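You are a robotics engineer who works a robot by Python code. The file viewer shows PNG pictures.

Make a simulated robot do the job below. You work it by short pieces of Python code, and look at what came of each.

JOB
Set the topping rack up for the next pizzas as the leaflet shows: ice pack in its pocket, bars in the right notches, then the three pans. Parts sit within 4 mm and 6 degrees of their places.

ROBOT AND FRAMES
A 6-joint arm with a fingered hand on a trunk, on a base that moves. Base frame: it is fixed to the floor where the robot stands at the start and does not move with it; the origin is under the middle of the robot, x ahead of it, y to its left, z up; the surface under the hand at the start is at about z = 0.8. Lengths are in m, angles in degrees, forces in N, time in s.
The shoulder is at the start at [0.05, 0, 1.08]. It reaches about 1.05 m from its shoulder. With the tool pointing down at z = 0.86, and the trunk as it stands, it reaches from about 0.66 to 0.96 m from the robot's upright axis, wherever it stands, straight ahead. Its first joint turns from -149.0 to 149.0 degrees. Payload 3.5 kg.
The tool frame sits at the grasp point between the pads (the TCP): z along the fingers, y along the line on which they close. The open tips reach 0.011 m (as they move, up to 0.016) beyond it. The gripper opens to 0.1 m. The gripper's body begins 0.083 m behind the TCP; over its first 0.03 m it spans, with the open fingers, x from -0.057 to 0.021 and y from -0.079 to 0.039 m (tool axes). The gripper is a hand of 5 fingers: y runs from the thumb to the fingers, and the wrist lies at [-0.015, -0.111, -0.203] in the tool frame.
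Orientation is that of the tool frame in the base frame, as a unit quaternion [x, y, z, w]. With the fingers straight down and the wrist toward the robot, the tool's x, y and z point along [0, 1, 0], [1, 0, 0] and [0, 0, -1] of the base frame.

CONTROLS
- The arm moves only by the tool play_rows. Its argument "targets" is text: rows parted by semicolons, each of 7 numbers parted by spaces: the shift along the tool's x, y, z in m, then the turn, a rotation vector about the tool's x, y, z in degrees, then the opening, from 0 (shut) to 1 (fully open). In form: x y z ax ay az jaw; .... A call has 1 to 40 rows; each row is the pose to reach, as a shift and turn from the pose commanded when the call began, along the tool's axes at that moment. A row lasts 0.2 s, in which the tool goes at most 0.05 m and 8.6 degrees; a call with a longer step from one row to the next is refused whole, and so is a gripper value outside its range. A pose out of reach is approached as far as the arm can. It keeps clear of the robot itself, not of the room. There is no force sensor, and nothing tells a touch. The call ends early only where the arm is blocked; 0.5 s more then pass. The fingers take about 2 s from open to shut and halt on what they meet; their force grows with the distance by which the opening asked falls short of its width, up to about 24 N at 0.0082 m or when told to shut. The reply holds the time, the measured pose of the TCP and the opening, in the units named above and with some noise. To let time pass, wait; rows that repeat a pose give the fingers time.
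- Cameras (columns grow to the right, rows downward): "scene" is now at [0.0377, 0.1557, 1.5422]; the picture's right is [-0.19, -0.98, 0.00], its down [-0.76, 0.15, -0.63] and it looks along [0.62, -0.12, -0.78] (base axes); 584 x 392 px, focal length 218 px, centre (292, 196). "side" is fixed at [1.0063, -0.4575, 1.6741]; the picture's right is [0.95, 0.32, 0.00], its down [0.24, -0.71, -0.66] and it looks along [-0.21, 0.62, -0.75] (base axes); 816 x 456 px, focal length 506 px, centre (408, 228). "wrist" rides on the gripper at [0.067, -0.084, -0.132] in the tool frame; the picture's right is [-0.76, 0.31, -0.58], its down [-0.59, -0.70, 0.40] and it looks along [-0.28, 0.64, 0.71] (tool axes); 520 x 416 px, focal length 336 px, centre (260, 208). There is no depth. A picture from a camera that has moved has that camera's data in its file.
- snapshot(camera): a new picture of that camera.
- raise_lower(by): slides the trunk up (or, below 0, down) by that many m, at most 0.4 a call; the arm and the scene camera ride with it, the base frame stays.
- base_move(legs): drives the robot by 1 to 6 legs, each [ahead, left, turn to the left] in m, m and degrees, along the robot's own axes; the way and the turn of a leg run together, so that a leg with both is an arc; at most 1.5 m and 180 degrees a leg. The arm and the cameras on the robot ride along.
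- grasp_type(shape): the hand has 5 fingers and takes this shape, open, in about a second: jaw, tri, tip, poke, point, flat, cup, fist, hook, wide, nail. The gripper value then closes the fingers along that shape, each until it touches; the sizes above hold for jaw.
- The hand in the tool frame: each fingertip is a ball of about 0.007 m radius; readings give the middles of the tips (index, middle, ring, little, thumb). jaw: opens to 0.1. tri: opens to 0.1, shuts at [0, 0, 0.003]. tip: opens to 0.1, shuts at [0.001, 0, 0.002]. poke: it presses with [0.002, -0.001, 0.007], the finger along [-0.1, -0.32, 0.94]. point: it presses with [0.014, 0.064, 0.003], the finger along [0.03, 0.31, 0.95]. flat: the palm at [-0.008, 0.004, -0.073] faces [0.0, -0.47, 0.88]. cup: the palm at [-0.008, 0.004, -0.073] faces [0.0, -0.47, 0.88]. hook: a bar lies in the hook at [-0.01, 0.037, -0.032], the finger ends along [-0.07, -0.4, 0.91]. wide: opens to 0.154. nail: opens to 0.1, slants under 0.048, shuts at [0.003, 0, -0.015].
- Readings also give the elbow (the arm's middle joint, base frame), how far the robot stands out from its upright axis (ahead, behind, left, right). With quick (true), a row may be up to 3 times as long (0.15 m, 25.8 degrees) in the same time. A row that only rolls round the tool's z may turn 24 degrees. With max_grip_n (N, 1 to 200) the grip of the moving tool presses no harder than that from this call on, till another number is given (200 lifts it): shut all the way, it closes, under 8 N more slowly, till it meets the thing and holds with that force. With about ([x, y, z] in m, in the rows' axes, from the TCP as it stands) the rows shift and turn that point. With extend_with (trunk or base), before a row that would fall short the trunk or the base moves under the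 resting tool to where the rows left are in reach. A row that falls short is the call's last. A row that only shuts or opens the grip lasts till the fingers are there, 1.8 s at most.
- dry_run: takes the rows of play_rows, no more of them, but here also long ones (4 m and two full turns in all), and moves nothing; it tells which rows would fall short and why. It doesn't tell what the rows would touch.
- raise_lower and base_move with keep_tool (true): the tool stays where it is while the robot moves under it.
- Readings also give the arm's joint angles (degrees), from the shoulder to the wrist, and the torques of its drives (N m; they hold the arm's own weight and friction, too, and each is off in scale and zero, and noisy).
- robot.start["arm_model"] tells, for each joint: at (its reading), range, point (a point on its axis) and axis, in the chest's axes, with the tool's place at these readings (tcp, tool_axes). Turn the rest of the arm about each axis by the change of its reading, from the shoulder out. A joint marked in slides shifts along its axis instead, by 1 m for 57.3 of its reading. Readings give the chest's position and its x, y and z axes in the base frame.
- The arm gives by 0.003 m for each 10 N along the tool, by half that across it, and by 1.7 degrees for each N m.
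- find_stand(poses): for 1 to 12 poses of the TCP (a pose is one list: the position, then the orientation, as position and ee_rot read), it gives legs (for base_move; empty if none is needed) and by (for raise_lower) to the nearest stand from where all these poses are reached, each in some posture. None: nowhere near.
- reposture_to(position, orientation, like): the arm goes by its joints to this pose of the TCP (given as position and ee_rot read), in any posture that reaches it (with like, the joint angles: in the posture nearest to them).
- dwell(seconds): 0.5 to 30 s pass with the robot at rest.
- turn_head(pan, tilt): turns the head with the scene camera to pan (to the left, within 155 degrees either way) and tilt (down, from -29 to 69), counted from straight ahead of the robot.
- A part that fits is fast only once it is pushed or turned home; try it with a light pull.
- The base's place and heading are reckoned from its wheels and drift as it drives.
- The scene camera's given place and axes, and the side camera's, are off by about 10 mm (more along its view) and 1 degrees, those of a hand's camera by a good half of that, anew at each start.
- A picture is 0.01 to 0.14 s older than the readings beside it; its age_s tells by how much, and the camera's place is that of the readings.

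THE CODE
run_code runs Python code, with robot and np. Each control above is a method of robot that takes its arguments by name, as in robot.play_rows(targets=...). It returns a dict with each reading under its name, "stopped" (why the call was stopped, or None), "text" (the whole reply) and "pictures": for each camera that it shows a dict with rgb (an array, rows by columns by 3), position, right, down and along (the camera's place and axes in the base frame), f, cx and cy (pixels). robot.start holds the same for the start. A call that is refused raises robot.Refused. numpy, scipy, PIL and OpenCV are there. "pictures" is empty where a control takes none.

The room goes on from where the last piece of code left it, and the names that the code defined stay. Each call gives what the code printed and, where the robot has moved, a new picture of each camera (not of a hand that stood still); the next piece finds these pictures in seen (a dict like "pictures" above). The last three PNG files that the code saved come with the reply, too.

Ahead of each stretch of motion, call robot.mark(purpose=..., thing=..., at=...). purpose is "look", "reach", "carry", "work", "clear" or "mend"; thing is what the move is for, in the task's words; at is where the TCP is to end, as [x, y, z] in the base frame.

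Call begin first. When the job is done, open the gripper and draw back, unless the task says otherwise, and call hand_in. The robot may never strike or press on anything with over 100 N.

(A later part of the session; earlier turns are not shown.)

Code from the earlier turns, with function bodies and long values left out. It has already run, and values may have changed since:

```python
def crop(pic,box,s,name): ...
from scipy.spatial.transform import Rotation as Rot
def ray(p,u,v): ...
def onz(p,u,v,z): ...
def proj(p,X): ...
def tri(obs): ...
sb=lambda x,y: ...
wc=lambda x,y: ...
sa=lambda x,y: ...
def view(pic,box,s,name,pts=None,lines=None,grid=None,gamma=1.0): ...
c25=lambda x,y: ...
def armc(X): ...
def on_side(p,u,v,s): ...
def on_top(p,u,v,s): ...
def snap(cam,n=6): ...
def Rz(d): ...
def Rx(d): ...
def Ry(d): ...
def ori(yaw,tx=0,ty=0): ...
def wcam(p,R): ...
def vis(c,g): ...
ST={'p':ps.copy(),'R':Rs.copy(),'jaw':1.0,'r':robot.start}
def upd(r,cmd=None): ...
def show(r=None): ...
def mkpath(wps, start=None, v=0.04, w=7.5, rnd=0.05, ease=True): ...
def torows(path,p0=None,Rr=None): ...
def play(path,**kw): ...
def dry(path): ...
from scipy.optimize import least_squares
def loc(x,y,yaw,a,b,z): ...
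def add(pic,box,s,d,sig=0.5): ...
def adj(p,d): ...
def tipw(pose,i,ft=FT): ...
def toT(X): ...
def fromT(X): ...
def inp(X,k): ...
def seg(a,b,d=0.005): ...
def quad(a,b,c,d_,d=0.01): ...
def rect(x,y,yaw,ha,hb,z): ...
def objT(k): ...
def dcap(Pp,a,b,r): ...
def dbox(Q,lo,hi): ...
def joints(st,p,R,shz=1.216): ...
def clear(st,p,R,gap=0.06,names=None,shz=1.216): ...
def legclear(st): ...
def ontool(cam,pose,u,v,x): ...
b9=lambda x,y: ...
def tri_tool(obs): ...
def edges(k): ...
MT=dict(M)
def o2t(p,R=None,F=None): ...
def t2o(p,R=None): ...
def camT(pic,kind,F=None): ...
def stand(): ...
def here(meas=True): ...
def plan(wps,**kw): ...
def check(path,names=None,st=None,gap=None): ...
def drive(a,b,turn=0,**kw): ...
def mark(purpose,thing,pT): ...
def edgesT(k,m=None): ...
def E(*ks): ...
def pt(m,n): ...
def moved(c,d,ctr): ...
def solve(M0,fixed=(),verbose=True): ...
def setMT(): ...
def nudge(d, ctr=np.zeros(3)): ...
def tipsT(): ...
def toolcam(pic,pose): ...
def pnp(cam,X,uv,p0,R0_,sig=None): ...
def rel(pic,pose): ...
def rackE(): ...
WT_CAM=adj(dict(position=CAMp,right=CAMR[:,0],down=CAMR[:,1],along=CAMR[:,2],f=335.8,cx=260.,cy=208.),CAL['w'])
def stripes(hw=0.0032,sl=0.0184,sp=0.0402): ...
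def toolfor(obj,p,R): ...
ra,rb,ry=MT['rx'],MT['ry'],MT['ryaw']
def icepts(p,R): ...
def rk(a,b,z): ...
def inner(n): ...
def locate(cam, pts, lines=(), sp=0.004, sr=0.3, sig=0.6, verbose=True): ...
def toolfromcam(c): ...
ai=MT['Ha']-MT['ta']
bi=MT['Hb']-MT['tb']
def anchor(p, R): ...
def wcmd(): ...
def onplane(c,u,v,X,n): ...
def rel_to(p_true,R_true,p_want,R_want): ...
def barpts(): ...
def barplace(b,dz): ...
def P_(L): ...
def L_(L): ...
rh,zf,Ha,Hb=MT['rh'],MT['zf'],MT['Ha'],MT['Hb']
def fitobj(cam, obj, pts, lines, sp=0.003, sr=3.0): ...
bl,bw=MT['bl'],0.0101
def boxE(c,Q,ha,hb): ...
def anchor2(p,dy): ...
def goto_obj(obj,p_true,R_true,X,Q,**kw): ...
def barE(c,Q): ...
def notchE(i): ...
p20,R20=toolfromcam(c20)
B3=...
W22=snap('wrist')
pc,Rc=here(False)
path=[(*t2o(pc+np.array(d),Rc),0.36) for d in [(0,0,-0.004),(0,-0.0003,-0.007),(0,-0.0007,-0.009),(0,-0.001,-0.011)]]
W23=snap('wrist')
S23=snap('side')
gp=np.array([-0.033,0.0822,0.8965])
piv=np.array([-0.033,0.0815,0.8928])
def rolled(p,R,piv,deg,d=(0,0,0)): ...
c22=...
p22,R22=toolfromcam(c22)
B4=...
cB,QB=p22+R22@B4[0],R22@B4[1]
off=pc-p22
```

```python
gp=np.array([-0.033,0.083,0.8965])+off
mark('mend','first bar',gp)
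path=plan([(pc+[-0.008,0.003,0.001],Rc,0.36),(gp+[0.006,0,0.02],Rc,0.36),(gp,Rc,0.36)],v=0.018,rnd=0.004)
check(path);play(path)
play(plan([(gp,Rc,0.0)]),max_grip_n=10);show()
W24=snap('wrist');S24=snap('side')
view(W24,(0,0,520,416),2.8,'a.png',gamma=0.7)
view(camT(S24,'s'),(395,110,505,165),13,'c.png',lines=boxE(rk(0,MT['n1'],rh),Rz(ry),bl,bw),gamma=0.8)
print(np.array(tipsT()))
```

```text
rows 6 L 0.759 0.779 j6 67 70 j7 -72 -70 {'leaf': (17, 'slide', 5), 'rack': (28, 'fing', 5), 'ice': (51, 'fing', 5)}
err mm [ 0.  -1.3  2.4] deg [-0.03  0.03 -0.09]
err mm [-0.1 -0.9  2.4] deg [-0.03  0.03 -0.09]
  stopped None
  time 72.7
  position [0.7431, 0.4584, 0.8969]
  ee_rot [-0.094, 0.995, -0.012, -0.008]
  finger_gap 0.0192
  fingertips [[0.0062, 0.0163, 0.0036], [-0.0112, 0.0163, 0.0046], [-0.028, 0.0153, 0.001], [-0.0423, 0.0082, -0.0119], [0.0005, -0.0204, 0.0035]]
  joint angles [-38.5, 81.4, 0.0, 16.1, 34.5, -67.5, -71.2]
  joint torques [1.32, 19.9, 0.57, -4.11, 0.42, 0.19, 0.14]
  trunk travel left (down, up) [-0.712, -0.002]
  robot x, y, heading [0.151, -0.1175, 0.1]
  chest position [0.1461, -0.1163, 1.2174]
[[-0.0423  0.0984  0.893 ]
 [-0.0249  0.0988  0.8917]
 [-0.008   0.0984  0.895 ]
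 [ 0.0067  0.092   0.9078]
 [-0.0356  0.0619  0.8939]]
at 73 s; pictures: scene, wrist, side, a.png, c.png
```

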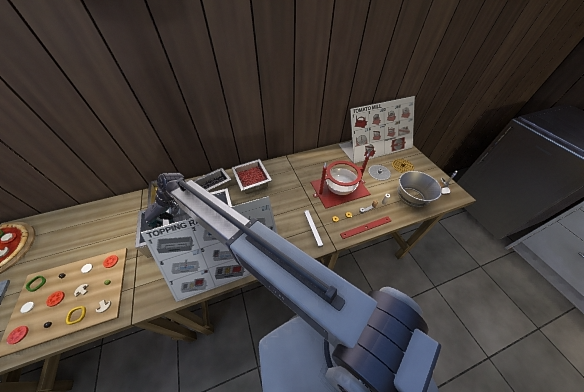

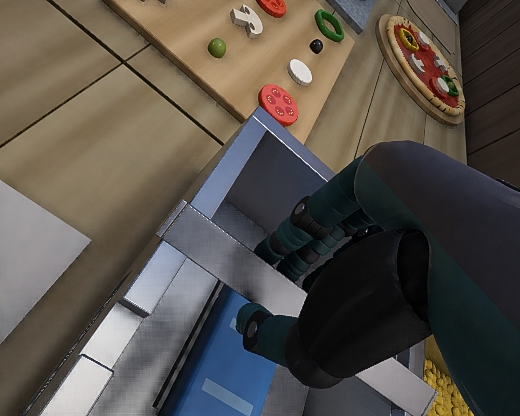

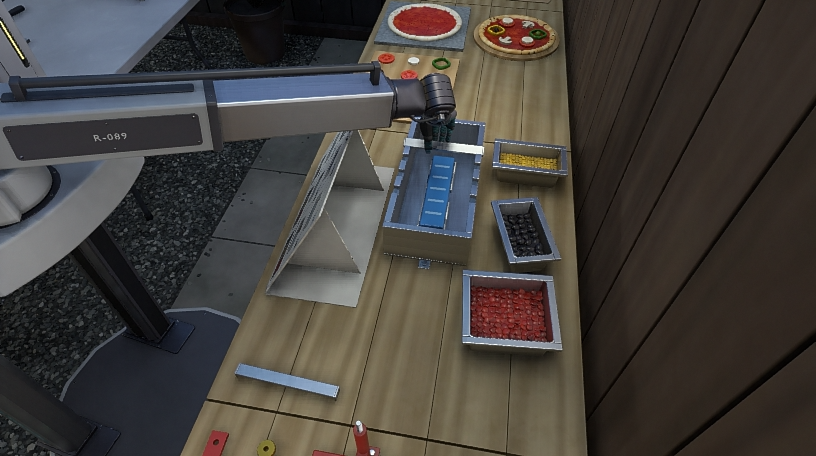

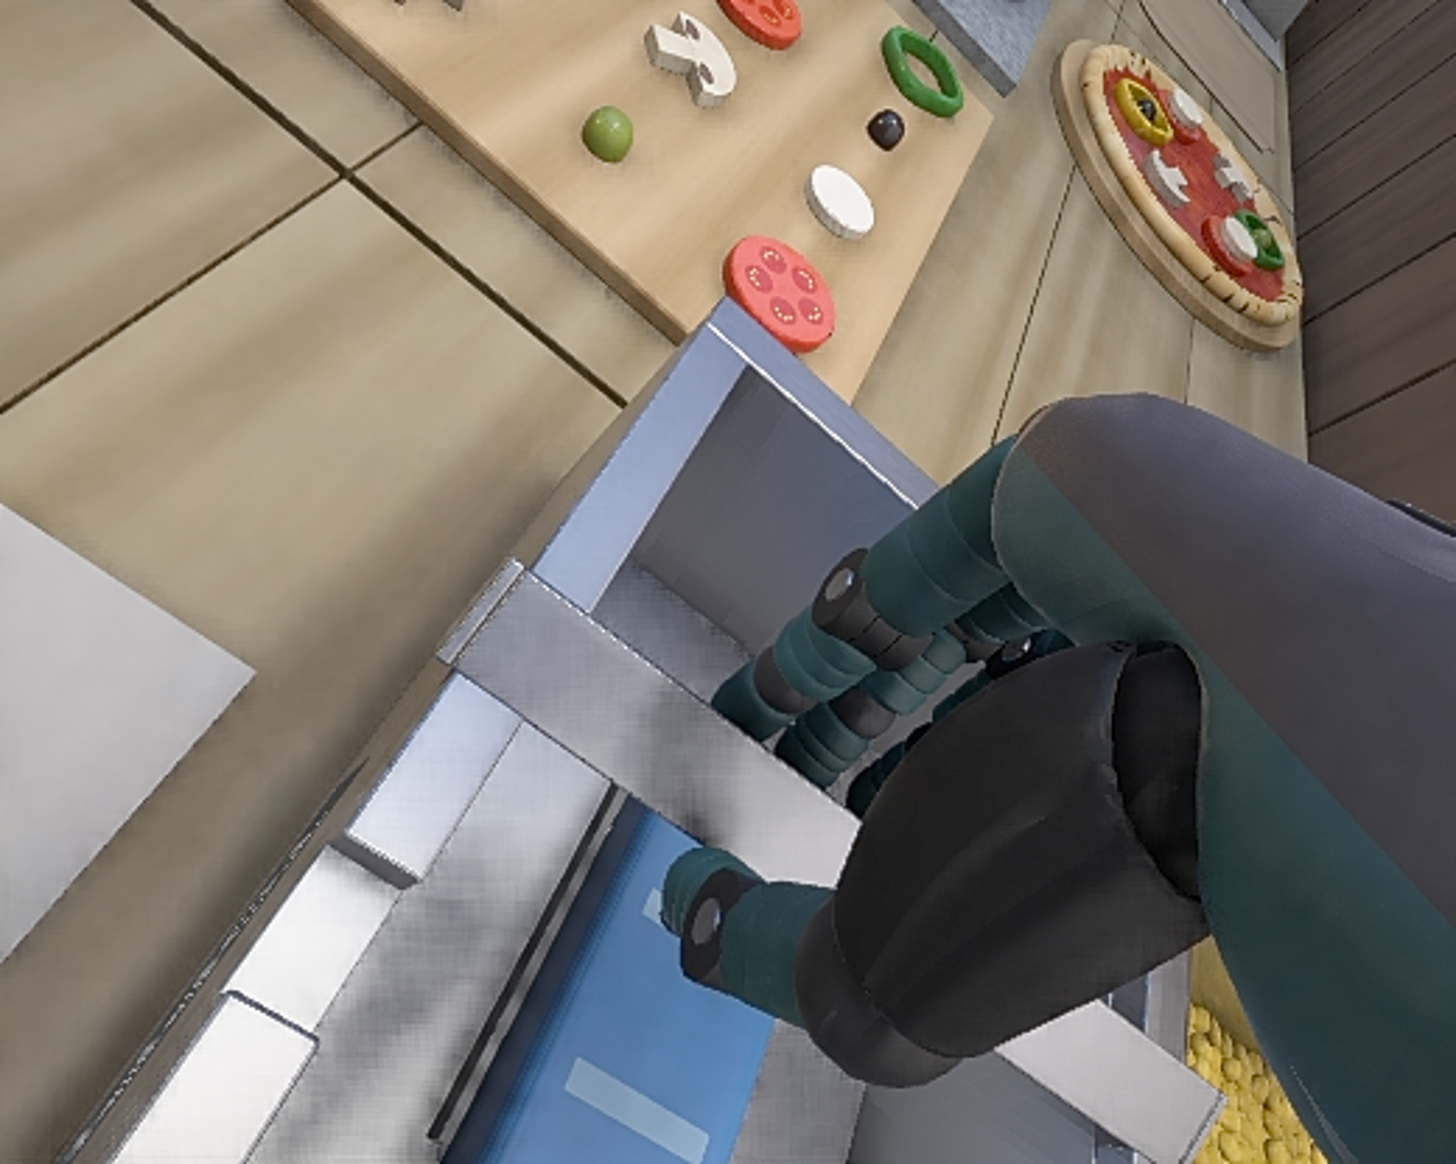

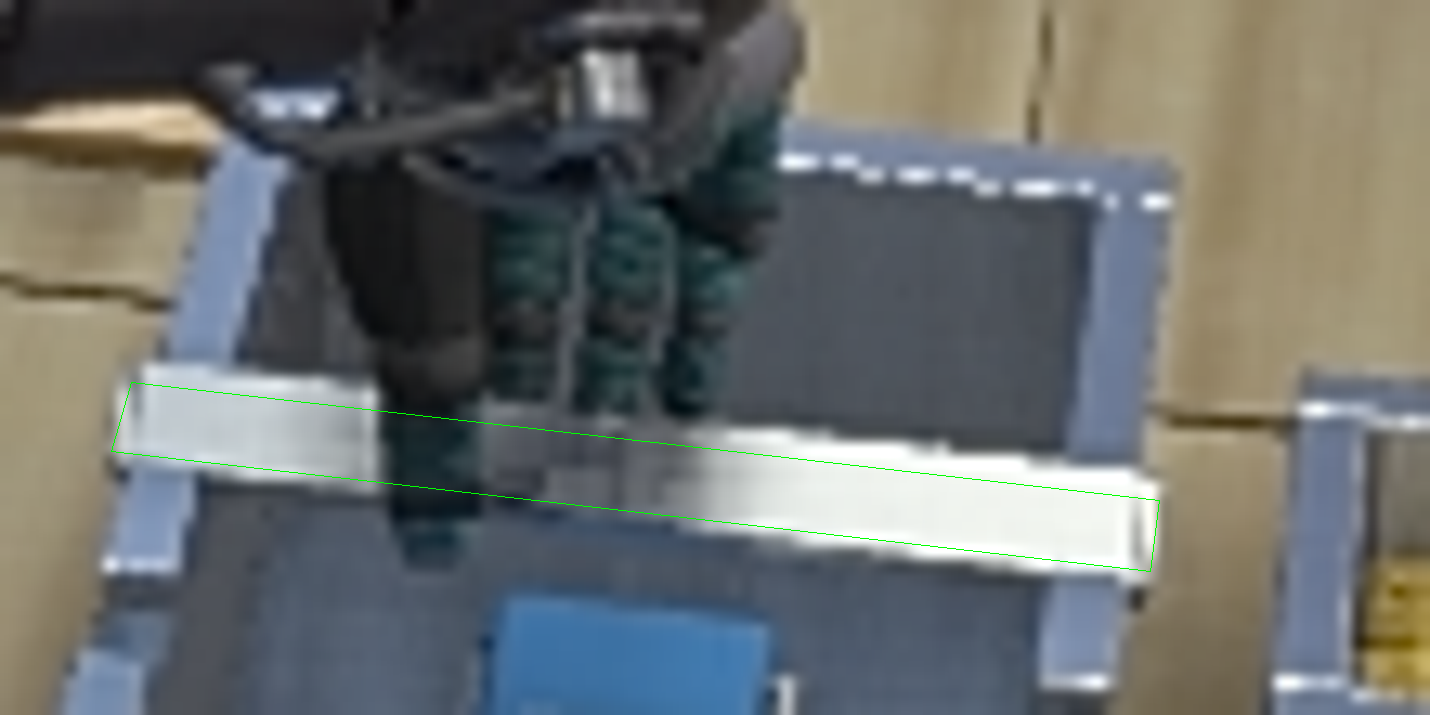

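```python
pc,Rc=here(False);piv=np.array([pc[0],0.0812+off[1],0.8928+off[2]])
steps=[(0,(0,-0.0007,0.0022)),(5,(0,-0.001,0.0025)),(11,(0,-0.0013,0.002)),(17,(0,-0.0015,0.001)),(22,(0,-0.0016,-0.0003))]
path=[(*t2o(*rolled(pc,Rc,piv,dg,d)),0.0) for dg,d in steps]
check(path,gap=0.02);dry(path)
play(path);show()
W25=snap('wrist');S25=snap('side')
view(W25,(0,0,520,416),2.8,'a.png',gamma=0.7)
view(camT(S25,'s'),(395,110,505,165),13,'c.png',lines=boxE(rk(0,MT['n1'],rh),Rz(ry),bl,bw),gamma=0.8)
```

```text
rows 5 L 0.759 0.801 j6 67 77 j7 -71 -58 {'leaf': (19, 'slide', 0), 'rack': (29, 'fing', 0), 'ice': (44, 'fing', 4)}
every row is in reach
fingertips at the last pose, as now bent (base frame): [[0.734, 0.47, 0.887], [0.751, 0.473, 0.886], [0.768, 0.477, 0.89], [0.782, 0.477, 0.903], [0.747, 0.439, 0.901]]
err mm [-0.3 -2.   4.7] deg [-0.35 -0.04 -0.03]
  stopped None
  time 74.3
  position [0.743, 0.457, 0.898]
  ee_rot [-0.091, 0.975, -0.205, 0.005]
  finger_gap 0.011
  fingertips [[0.0055, 0.0094, 0.0031], [-0.0113, 0.0098, 0.0046], [-0.0285, 0.0129, -0.0009], [-0.0423, 0.0082, -0.0119], [0.001, -0.0092, 0.0012]]
  joint angles [-43.8, 83.7, 0.0, 18.5, 12.4, -77.6, -57.9]
  joint torques [0.83, 18.05, 0.39, -3.8, 0.21, -0.04, 0.17]
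  trunk travel left (down, up) [-0.712, -0.002]
  robot x, y, heading [0.151, -0.1175, 0.1]
  chest position [0.1459, -0.1165, 1.2174]
at 74 s; pictures: scene, wrist, side, a.png, c.png
```

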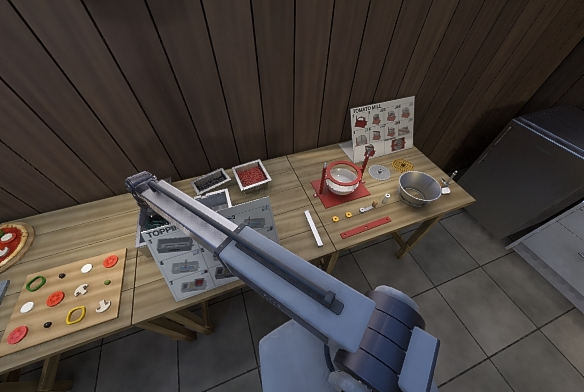

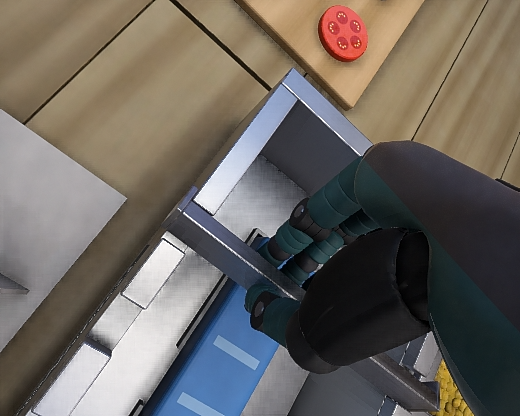

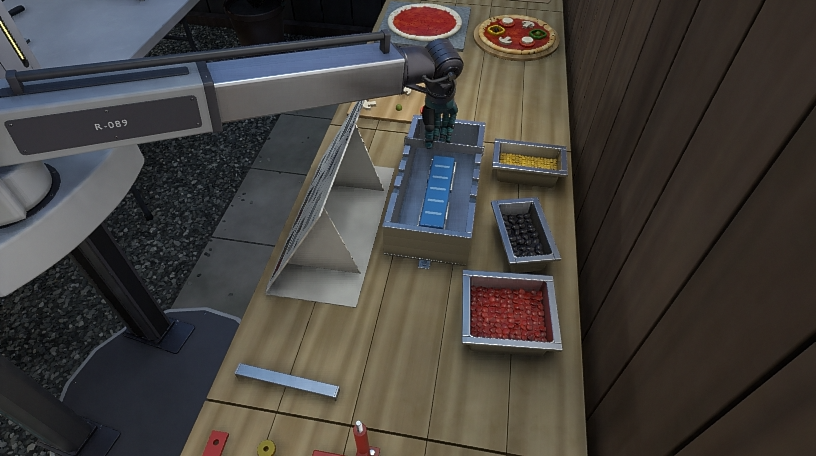

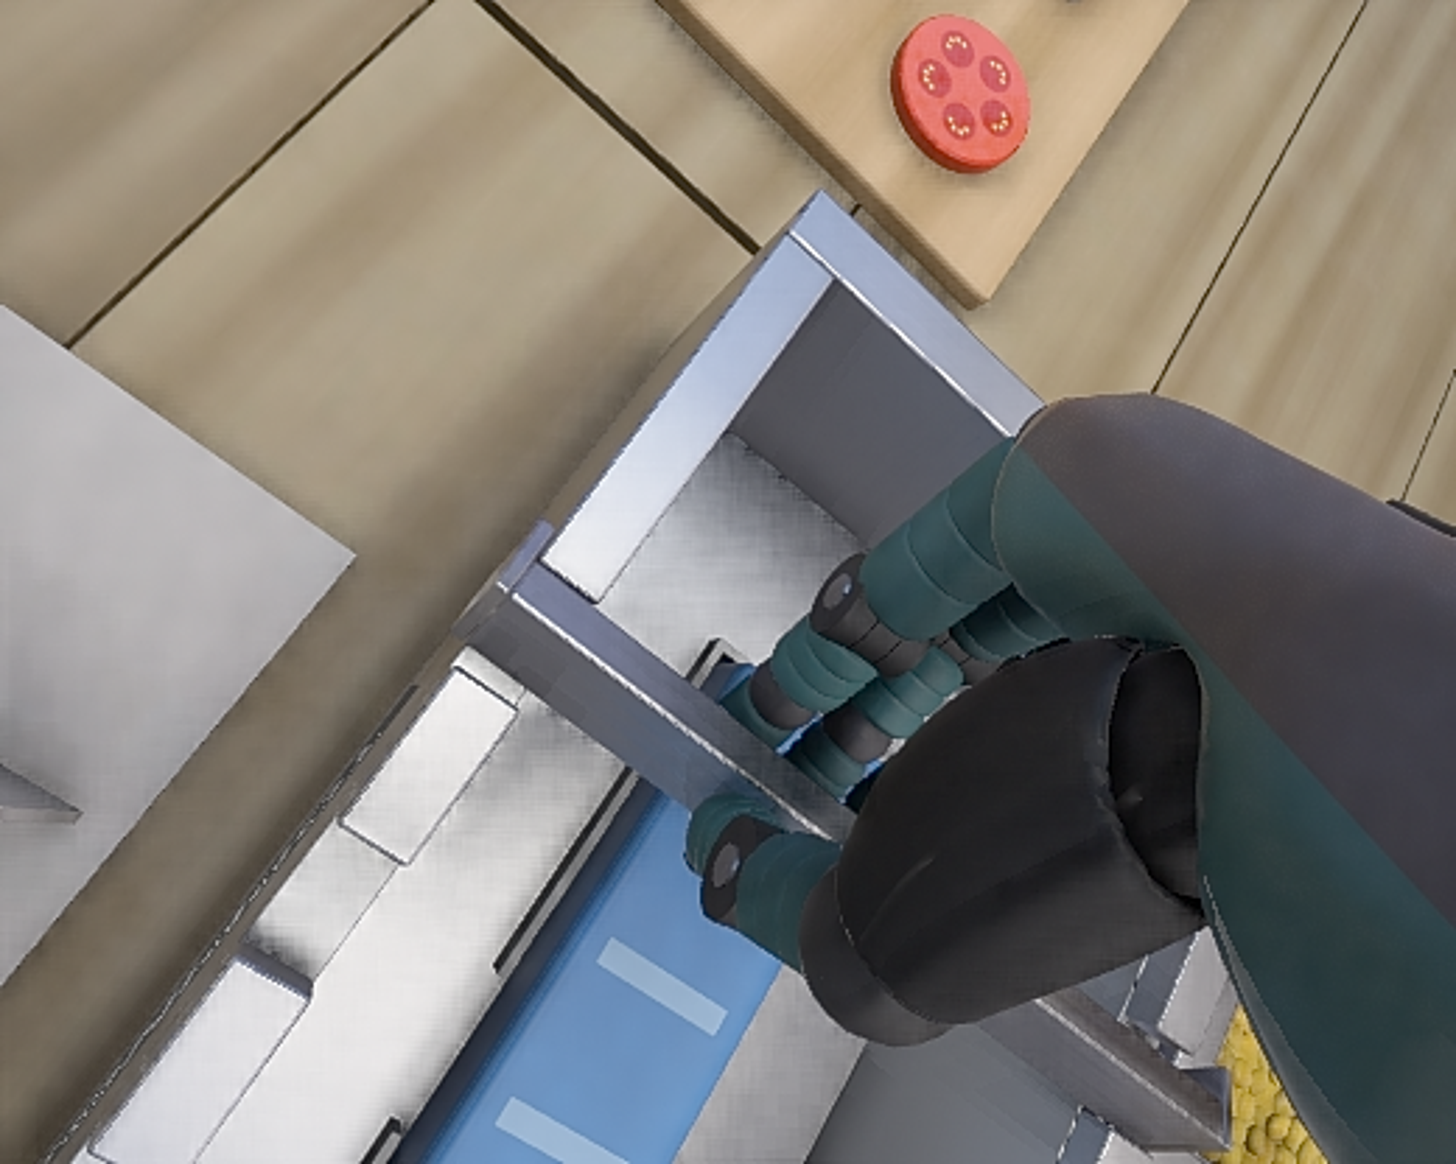

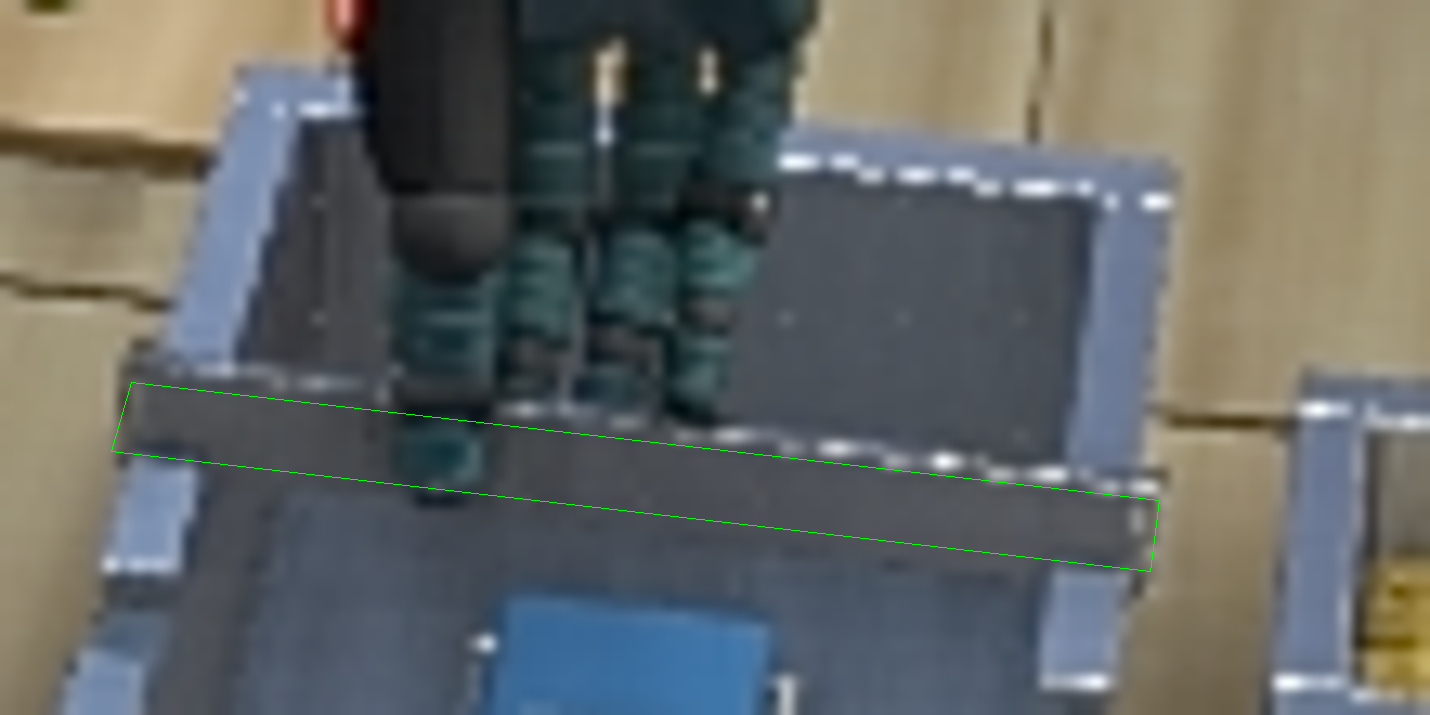

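```python
c25=locate(camT(W25,'w'),P_([(pt(MT,'rack.NL'),820,189),(pt(MT,'racki.NL'),836,279),(pt(MT,'tn.1'),454,664),(inner('tn.1'),518,709),(pt(MT,'tn.2'),338,822),(inner('tn.2'),405,864),(pt(MT,'tn.3'),236,953),(inner('tn.3'),312,992),(pt(MT,'tn.0'),541,559),(inner('tn.0'),597,603),(pt(MT,'pe.NL'),500,967)]),
  L_([(rk(ai,0,zf),rk(ai,.1,zf),866,1042),(rk(ai,0,zf),rk(ai,.1,zf),806,1160),(rk(0,Hb,rh),rk(.1,Hb,rh),1046,403),(rk(0,bi,rh),rk(.1,bi,rh),1010,438),(rk(ai,0,rh),rk(ai,.1,rh),1100,1130),(rk(Ha,0,rh),rk(Ha,.1,rh),1233,1010)][:4]),sp=0.005,sr=np.array([.3,.3,.5]))
p25,R25=toolfromcam(c25);print(p25,here(False)[0])
Q_=Rz(180+ry)@Rx(-68)
B5=fitobj(WT_CAM,(R25.T@(np.array([0,0.077,0.897])-p25),R25.T@Q_),P_([((bl,-bw,0),499,584),((bl,bw,0),451,633),((bl,-bw,-0.016),542,519),((-bl,-bw,0),1229,1149),((-bl,-bw,-0.016),1230,1068),((-bl,bw,0),1165,1157)]),L_([((bl,-bw,0),(-bl,-bw,0),825,835),((bl,bw,0),(-bl,bw,0),685,803),((bl,-bw,-.01),(-bl,-bw,-.01),720,705)]),sp=0.005,sr=np.array([15,2,2]))
cB,QB=p25+R25@B5[0],R25@B5[1];print('bar',cB,np.degrees(Rot.from_matrix(QB@Rz(180+ry).T).as_rotvec()))
for s in(1,-1): print('RT LT RB LB',[np.round(cB+QB@[s*0.085,y,z],4) for y,z in((bw,0),(-bw,0),(bw,-0.01),(-bw,-0.01))])
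print(np.array([p25+R25@np.array(t) for t in ST['r']['fingertips']]))
def barE2(c,Q): return barE(c,Q)+[[c+Q@[s*bl,-bw,0],c+Q@[s*bl,-bw,-0.016],c+Q@[s*(bl-0.003),-bw,-0.016],c+Q@[s*(bl-0.003),-bw,-0.01],c+Q@[0,-bw,-0.01]] for s in(1,-1)]
view(c25,(130,150,470,416),4.2,'a.png',gamma=0.7,lines=barE2(cB,QB)+notchE(0)+notchE(1))
```

```text
shift mm [ 3.7  0.3 -1.1] turn [-0.06  0.4   0.41] rms 0.8 sd [0.4 0.6 0.4]
[ 0.3 -0.4  0.1 -1.   0.5 -0.1  0.7  0.2 -0.9 -0.7  0.5  0.5  0.2 -1.4  0.3  0.6 -1.8  0.  -0.2  0.8  0.5  2.1  0.2  0.9 -0.4 -0.3]
[-0.0333  0.082   0.8971] [-0.0353  0.0829  0.8933]
obj shift [-1.   2.1 -1.6] [6.48 1.73 1.14] sd [0.2 0.8 0.5] [0.61 0.31 0.43] [-0.8 -1.1  0.5  0.2 -0.5  2.3  2.9 -0.4  0.8  1.4 -4.3 -0.9  0.8 -1.   2. ]
bar [0.001  0.0777 0.8944] [61.5058 -2.2597 -0.0261]
RT LT RB LB [array([-0.0838,  0.0746,  0.883 ]), array([-0.0841,  0.0843,  0.9007]), array([-0.0835,  0.0834,  0.8782]), array([-0.0838,  0.0931,  0.8959])]
RT LT RB LB [array([0.0861, 0.0712, 0.8882]), array([0.0857, 0.0808, 0.9059]), array([0.0864, 0.08  , 0.8834]), array([0.0861, 0.0896, 0.9012])]
[[-0.0392  0.0892  0.8907]
 [-0.0225  0.0894  0.8886]
 [-0.0053  0.0949  0.8919]
 [ 0.0088  0.0954  0.9034]
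 [-0.034   0.073   0.8997]]
at 74 s; pictures: a.png
```

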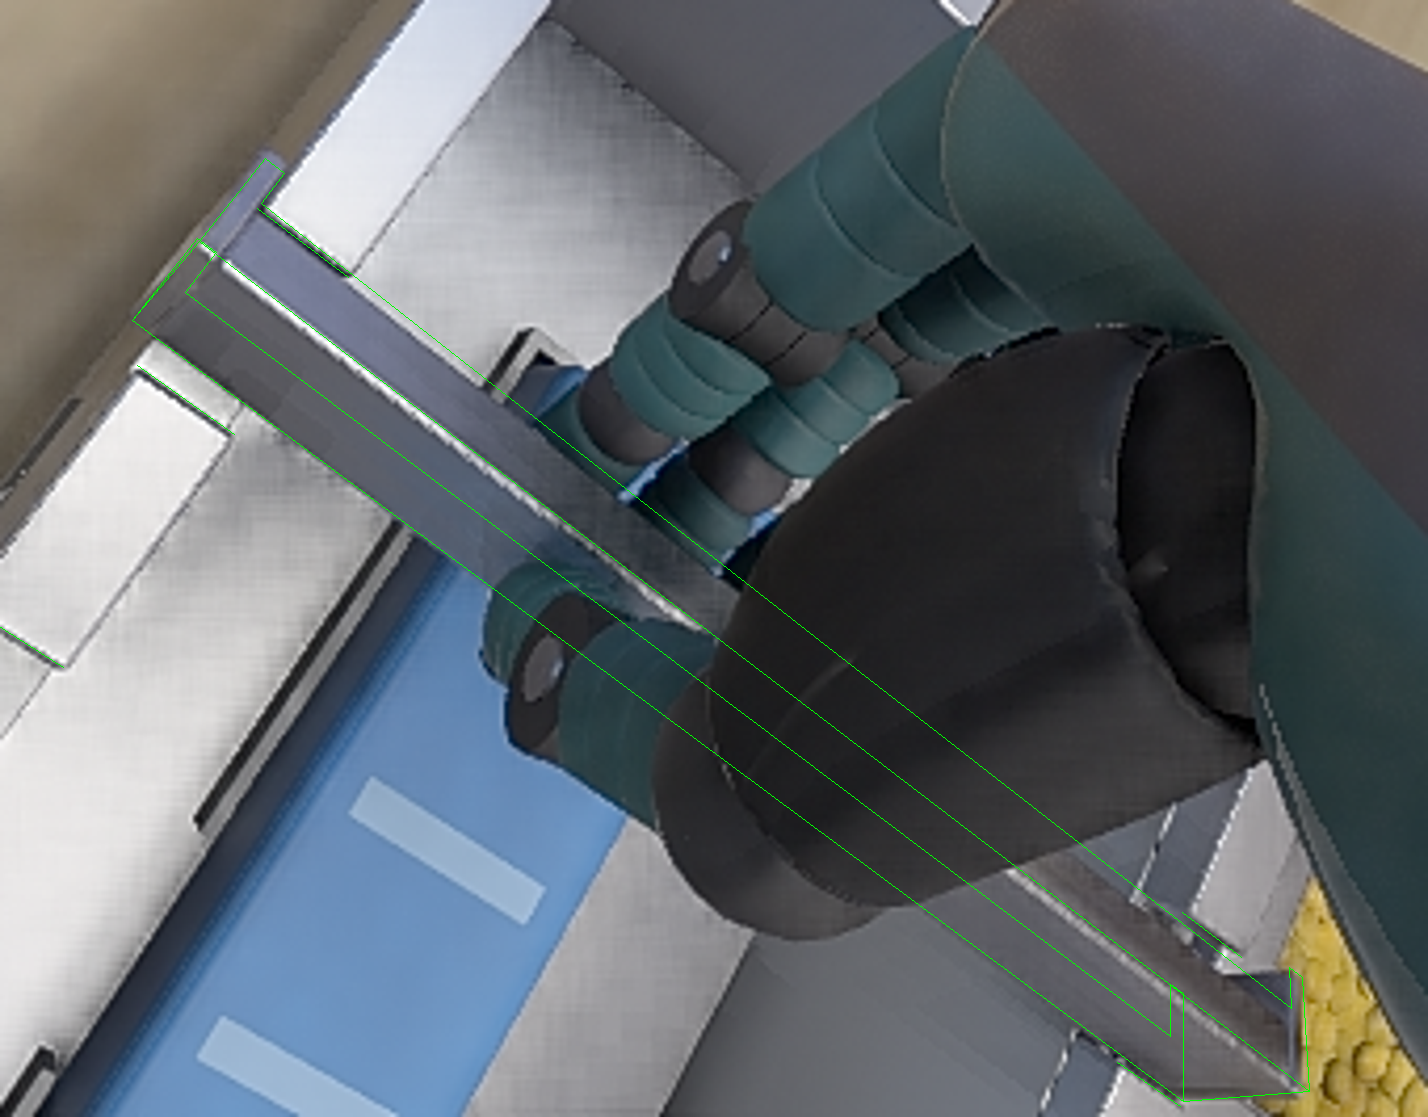

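```python
pc,Rc=here(False)
R38=Rx(-15)@Rc
pL=np.array([pc[0]-0.0005,-0.0045,0.9045])
mark('mend','first bar',pL)
path=plan([(pc+[0,-0.001,0.024],Rc,0),(pL+[0,0.01,0.014],R38,0),(pL+[0,0,0.008],R38,0)],v=0.02,w=5,rnd=0.004)
check(path,gap=0.012);play(path);show()
W26=snap('wrist');S26=snap('side')
view(W26,(0,0,520,416),2.8,'a.png',gamma=0.7)
view(camT(S26,'s'),(385,120,495,195),12,'c.png',gamma=0.8)
```

```text
rows 8 L 0.784 0.8 j6 78 87 j7 -58 -56 {'leaf': (38, 'cam', 0), 'rack': (29, 'fing', 0), 'ice': (55, 'fing', 0)}
err mm [-0.2 -0.3  5.4] deg [ 0.1  -0.12 -0.19]
  stopped None
  time 76.3
  position [0.7565, 0.3723, 0.9179]
  ee_rot [-0.085, 0.941, -0.327, 0.014]
  finger_gap 0.0099
  fingertips [[0.0058, 0.0108, 0.0032], [-0.0113, 0.0098, 0.0046], [-0.0266, 0.0112, -0.0005], [-0.0414, 0.007, -0.0122], [0.001, -0.0092, 0.0012]]
  joint angles [-42.1, 84.8, 0.0, 17.4, 0.1, -86.8, -57.3]
  joint torques [0.48, 20.76, 0.62, -2.5, 0.13, 0.09, 0.06]
  trunk travel left (down, up) [-0.712, -0.002]
  robot x, y, heading [0.151, -0.1175, 0.1]
  chest position [0.1462, -0.1164, 1.2174]
at 76 s; pictures: scene, wrist, side, a.png, c.png
```

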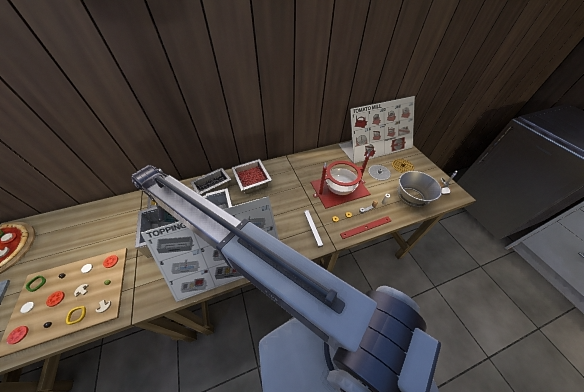

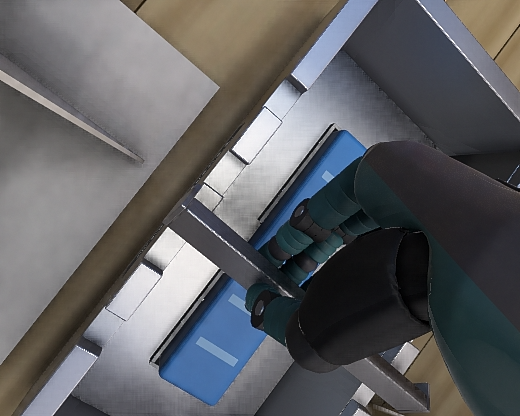

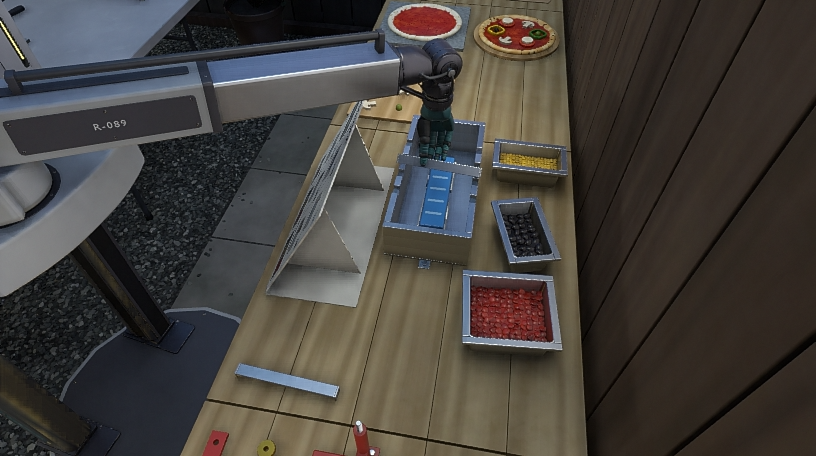

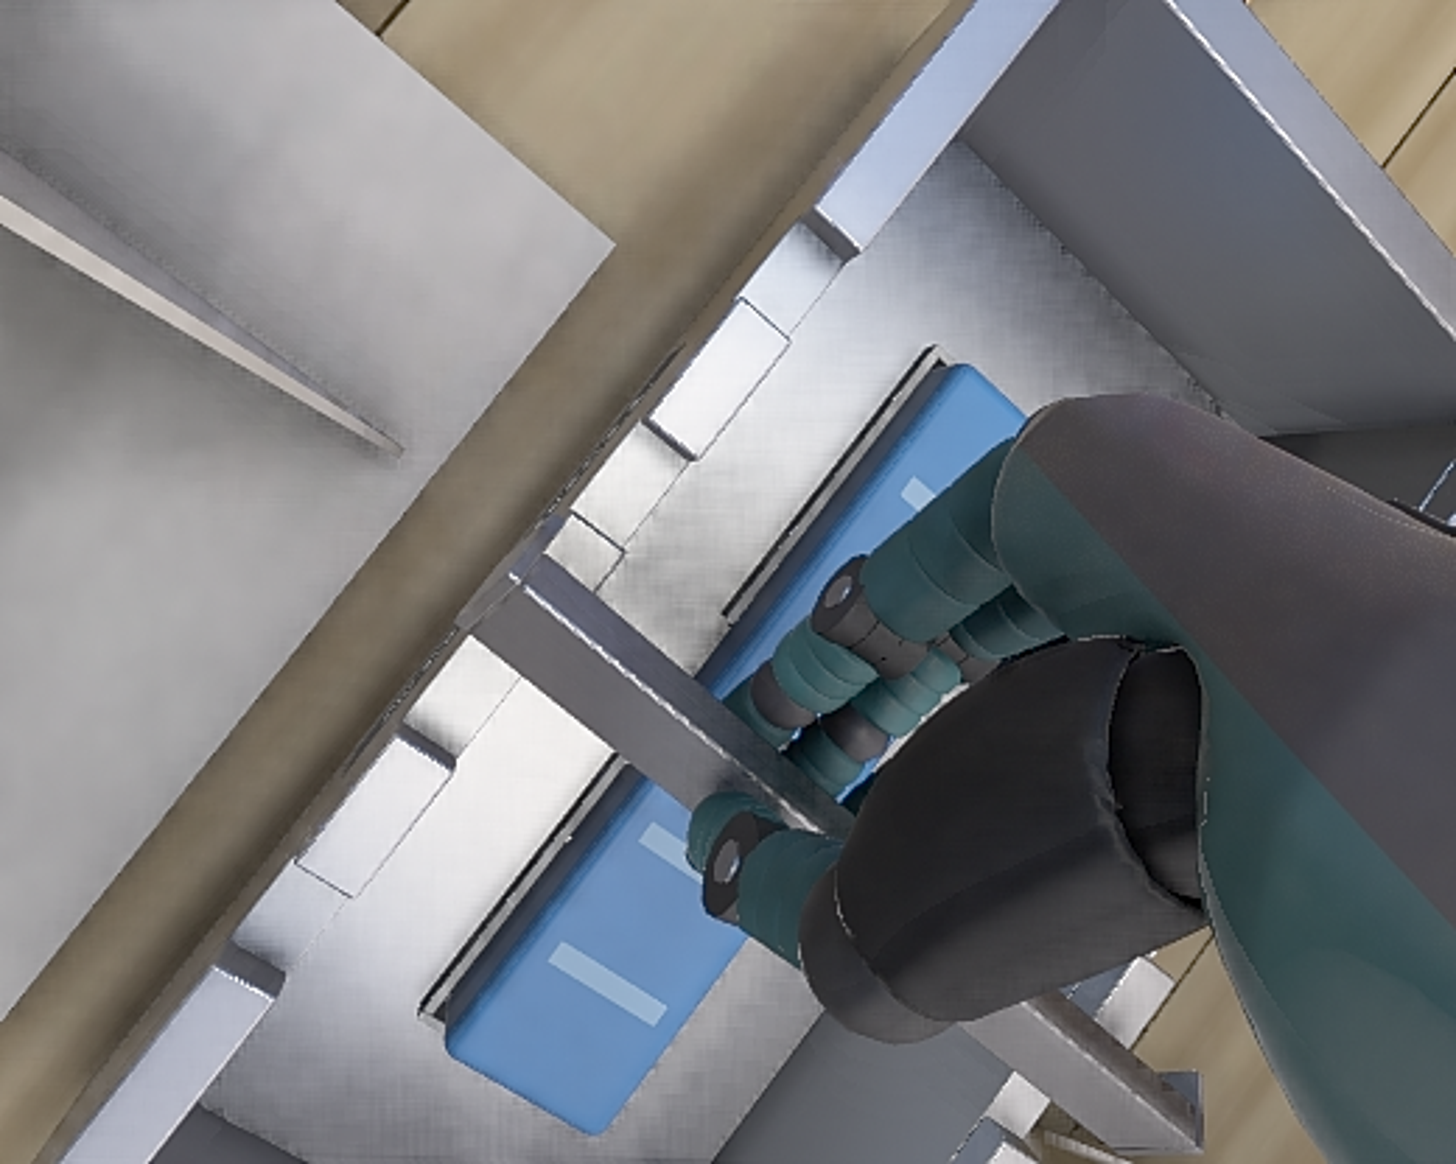

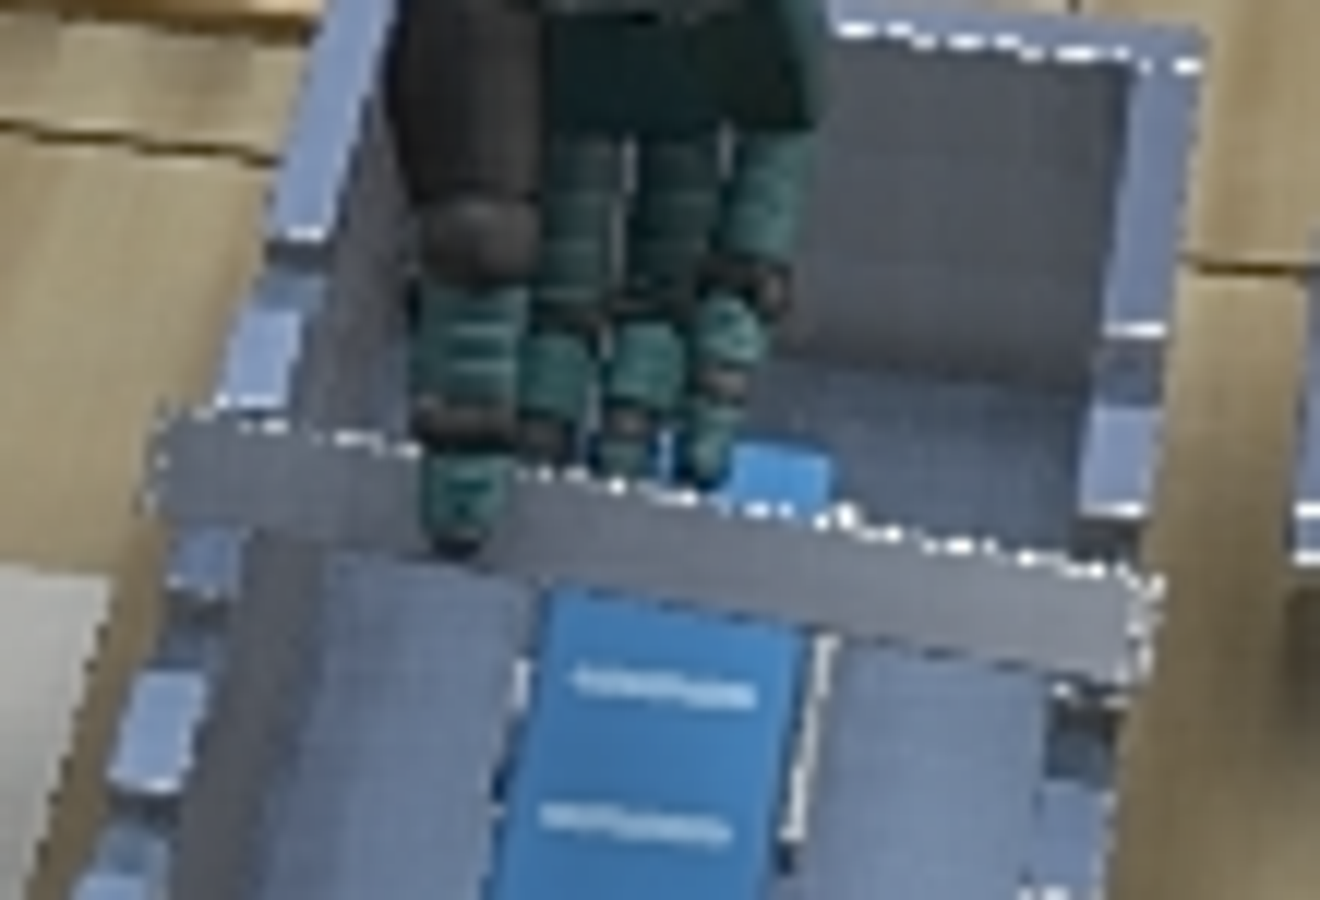

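```python
c26=locate(camT(W26,'w'),P_([(inner('tn.0'),862,250),(pt(MT,'tn.0'),814,206),(pt(MT,'tn.1'),740,297),(inner('tn.1'),791,341),(pt(MT,'tn.2'),646,417),(inner('tn.2'),697,458),(pt(MT,'tn.3'),571,511),(inner('tn.3'),625,551),(pt(MT,'tn.5'),396,735),(inner('tn.5'),453,772),(pt(MT,'tn.6'),296,862),(inner('tn.6'),354,897),(pt(MT,'tn.7'),215,964),(inner('tn.7'),276,1000),(pt(MT,'pk.NL'),934,349),(pt(MT,'pk.NR'),424,1011)]),
  L_([(rk(ai,0,zf),rk(ai,.1,zf),826,1010),(rk(ai,0,zf),rk(ai,.1,zf),716,1160),(rk(0,Hb,rh),rk(.1,Hb,rh),1245,2),(rk(0,Hb,rh),rk(.1,Hb,rh),1453,245),(rk(0,bi,rh),rk(.1,bi,rh),1453,340)]),sp=0.005,sr=np.array([.3,.3,.5]))
p26,R26=toolfromcam(c26);print(p26,here(False)[0])
def fitT(obj,obs,sp=0.006,sr=5.,scale=None):
    # obs: (cam,pts,lines,sigma); object pose in T
    q,Q=obj
    def mk(x): return q+x[:3],Q@Rot.from_rotvec(x[3:6]).as_matrix()
    def res(x):
        a,A=mk(x);r=[];S=np.array([1+x[6],1+x[7],1]);W=lambda X:a+A@(np.array(X)*S)
        for cam,pts_,lines,sg in obs:
            r+=[(proj(cam,W(X))-[u,v])/sg for X,u,v in pts_]
            for X1,X2,u,v in lines:
                n=np.cross(W(X1)-cam['position'],W(X2)-cam['position']);l=np.array([n@cam['right'],n@cam['down'],n@cam['along']])
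                r.append([(l[0]*(u-cam['cx'])+l[1]*(v-cam['cy'])+l[2]*cam['f'])/np.hypot(l[0],l[1])/sg])
        return np.concatenate(r)
    s=least_squares(lambda x:np.r_[res(x),x[:3]/sp,x[3:6]/np.radians(sr),x[6:]/(np.array(scale) if scale is not None else 1e-5)],np.zeros(8),loss='soft_l1',f_scale=2);sd=np.sqrt(np.diag(np.linalg.inv(s.jac.T@s.jac)))
    print('sd',np.round(sd[:3]*1000,1),np.round(np.degrees(sd[3:6]),2),'scale',np.round(s.x[6:],4),np.round(sd[6:],4),np.round(res(s.x),1));return mk(s.x)
def Z_(box,s,L): return [(*x[:-2],box[0]+x[-2]/s,box[1]+x[-1]/s) for x in L]
SC=camT(S26,'s')
cB,QB=fitT((p26+R26@B5[0],R26@B5[1]),[(c26,P_([((bl,-bw,0),508,574),((bl,bw,0),455,625),((-bl,-bw,0),1202,1150),((-bl,-bw,-0.016),1202,1071)]),L_([((bl,-bw,0),(-bl,-bw,0),822,830),((bl,bw,0),(-bl,bw,0),692,808),((bl,bw,0),(-bl,bw,0),1100,1128)]),0.6),
 (SC,Z_((385,120),12,[((bl,-bw,0),163,410),((bl,bw,0),146,510),((-bl,-bw,0),1162,582),((-bl,bw,0),1147,690)]),[],0.4)],sr=np.array([10,5,5]),scale=[.015,.03])
print('bar',cB,np.degrees(Rot.from_matrix(QB@Rz(180+ry).T).as_rotvec()))
for s in(1,-1): print('RT LT RB LB',[np.round(cB+QB@[s*0.085,y,z],4) for y,z in((bw,0),(-bw,0),(bw,-0.01),(-bw,-0.01))],'tab',cB+QB@[s*(bl-0.003),bw,-0.016])
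view(c26,(130,150,470,416),4.2,'a.png',gamma=0.7,lines=barE2(cB,QB)+notchE(2)+notchE(1))
```

```text
shift mm [ 2.8  0.2 -2.5] turn [0.02 0.2  0.19] rms 0.83 sd [0.4 0.4 0.3]
[-0.6  1.  -1.2 -0.1  0.1 -0.8  0.3 -0.1 -0.7 -0.   0.2  1.2  0.2 -0.6  0.6  0.5  0.1 -1.2  1.  -0.2 -1.2  0.4  0.2  1.4 -0.2 -0.5  0.8 -0.4  0.8 -0.1 -0.2
  2.1  0.6  0.7  0.3 -1.3  1.9]
[-0.034  -0.0052  0.9143] [-0.0358 -0.0045  0.9125]
sd [0.3 0.1 0.5] [1.16 0.19 0.24] scale [-0.0032 -0.0153] [0.0032 0.0211] [ 0.2  0.6  0.7 -1.3  1.5 -2.2  0.   0.2 -1.1 -0.4 -1.3 -0.7 -0.4 -0.8  0.5  0.4  0.3 -0.7  0. ]
bar [-0.0003 -0.0109  0.9137] [48.3149  0.1973 -3.4395]
RT LT RB LB [array([-0.0858, -0.0131,  0.9086]), array([-0.0846,  0.0003,  0.9237]), array([-0.0855, -0.0056,  0.9019]), array([-0.0844,  0.0078,  0.917 ])] tab [-0.0933 -0.0007  0.8982]
RT LT RB LB [array([ 0.084 , -0.0221,  0.9038]), array([ 0.0851, -0.0087,  0.9189]), array([ 0.0842, -0.0146,  0.8972]), array([ 0.0853, -0.0012,  0.9123])] tab [ 0.0921 -0.0105  0.893 ]
at 76 s; pictures: a.png
```

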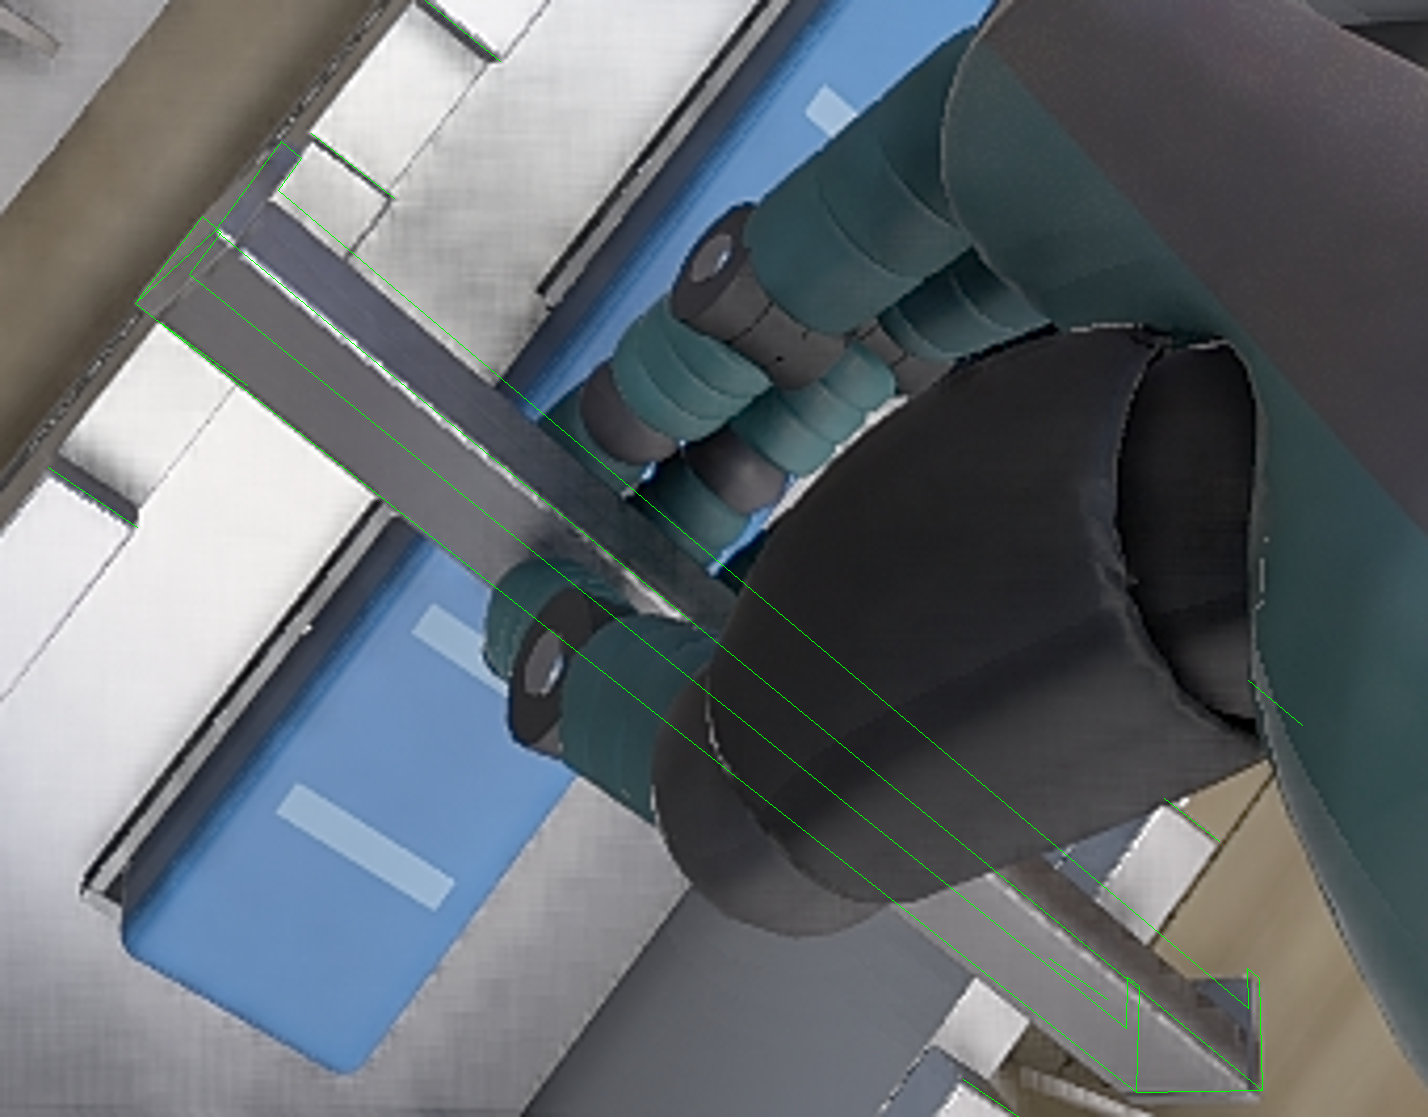

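```python
B6=(R26.T@(cB-p26),R26.T@QB)
Qw=Rz(180+ry)@Rx(-48.3);cw=rk(0,-0.0088,rh-0.0005)-Qw@[0,bw,-0.01]
g,Rg=goto_obj(B6,p26,R26,cw,Qw)
path=plan([(g+[0,0,0.005],Rg,0),(g,Rg,0)],v=0.005,w=2,rnd=0.001,ease=False);check(path,gap=0.012);play(path)
play([(*t2o(g,Rg),j) for j in(0.12,0.16,0.2,0.25,0.3,0.36,0.42,0.48)]);show()
W27=snap('wrist');S27=snap('side')
view(W27,(0,0,520,416),2.8,'a.png',gamma=0.7)
view(camT(S27,'s'),(385,120,495,195),12,'c.png',gamma=0.8,lines=boxE(rk(0,0.001,rh+0.01),Rz(ry),bl,bw))
```

```text
rows 3 L 0.777 0.78 j6 85 86 j7 -59 -58 {'leaf': (32, 'cam', 2), 'rack': (28, 'fing', 1), 'ice': (55, 'fing', 2)}
err mm [-0.2 -1.4  4. ] deg [0.06 0.19 0.12]
err mm [ 0.1 -1.5  4. ] deg [ 0.09 -0.03  0.2 ]
  stopped None
  time 80.6
  position [0.7566, 0.371, 0.9088]
  ee_rot [-0.108, 0.939, -0.326, 0.036]
  finger_gap 0.0478
  fingertips [[0.0066, 0.0307, 0.0025], [-0.011, 0.0312, 0.0043], [-0.027, 0.031, -0.0008], [-0.0419, 0.0332, -0.0127], [0.0004, -0.0312, 0.0026]]
  joint angles [-42.5, 84.1, 0.0, 17.1, -0.9, -85.0, -60.0]
  joint torques [0.42, 20.3, 0.39, -2.39, 0.09, 0.02, -0.02]
  trunk travel left (down, up) [-0.712, -0.002]
  robot x, y, heading [0.151, -0.1175, 0.1]
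  chest position [0.1461, -0.1164, 1.2174]
at 81 s; pictures: scene, wrist, side, a.png, c.png
```

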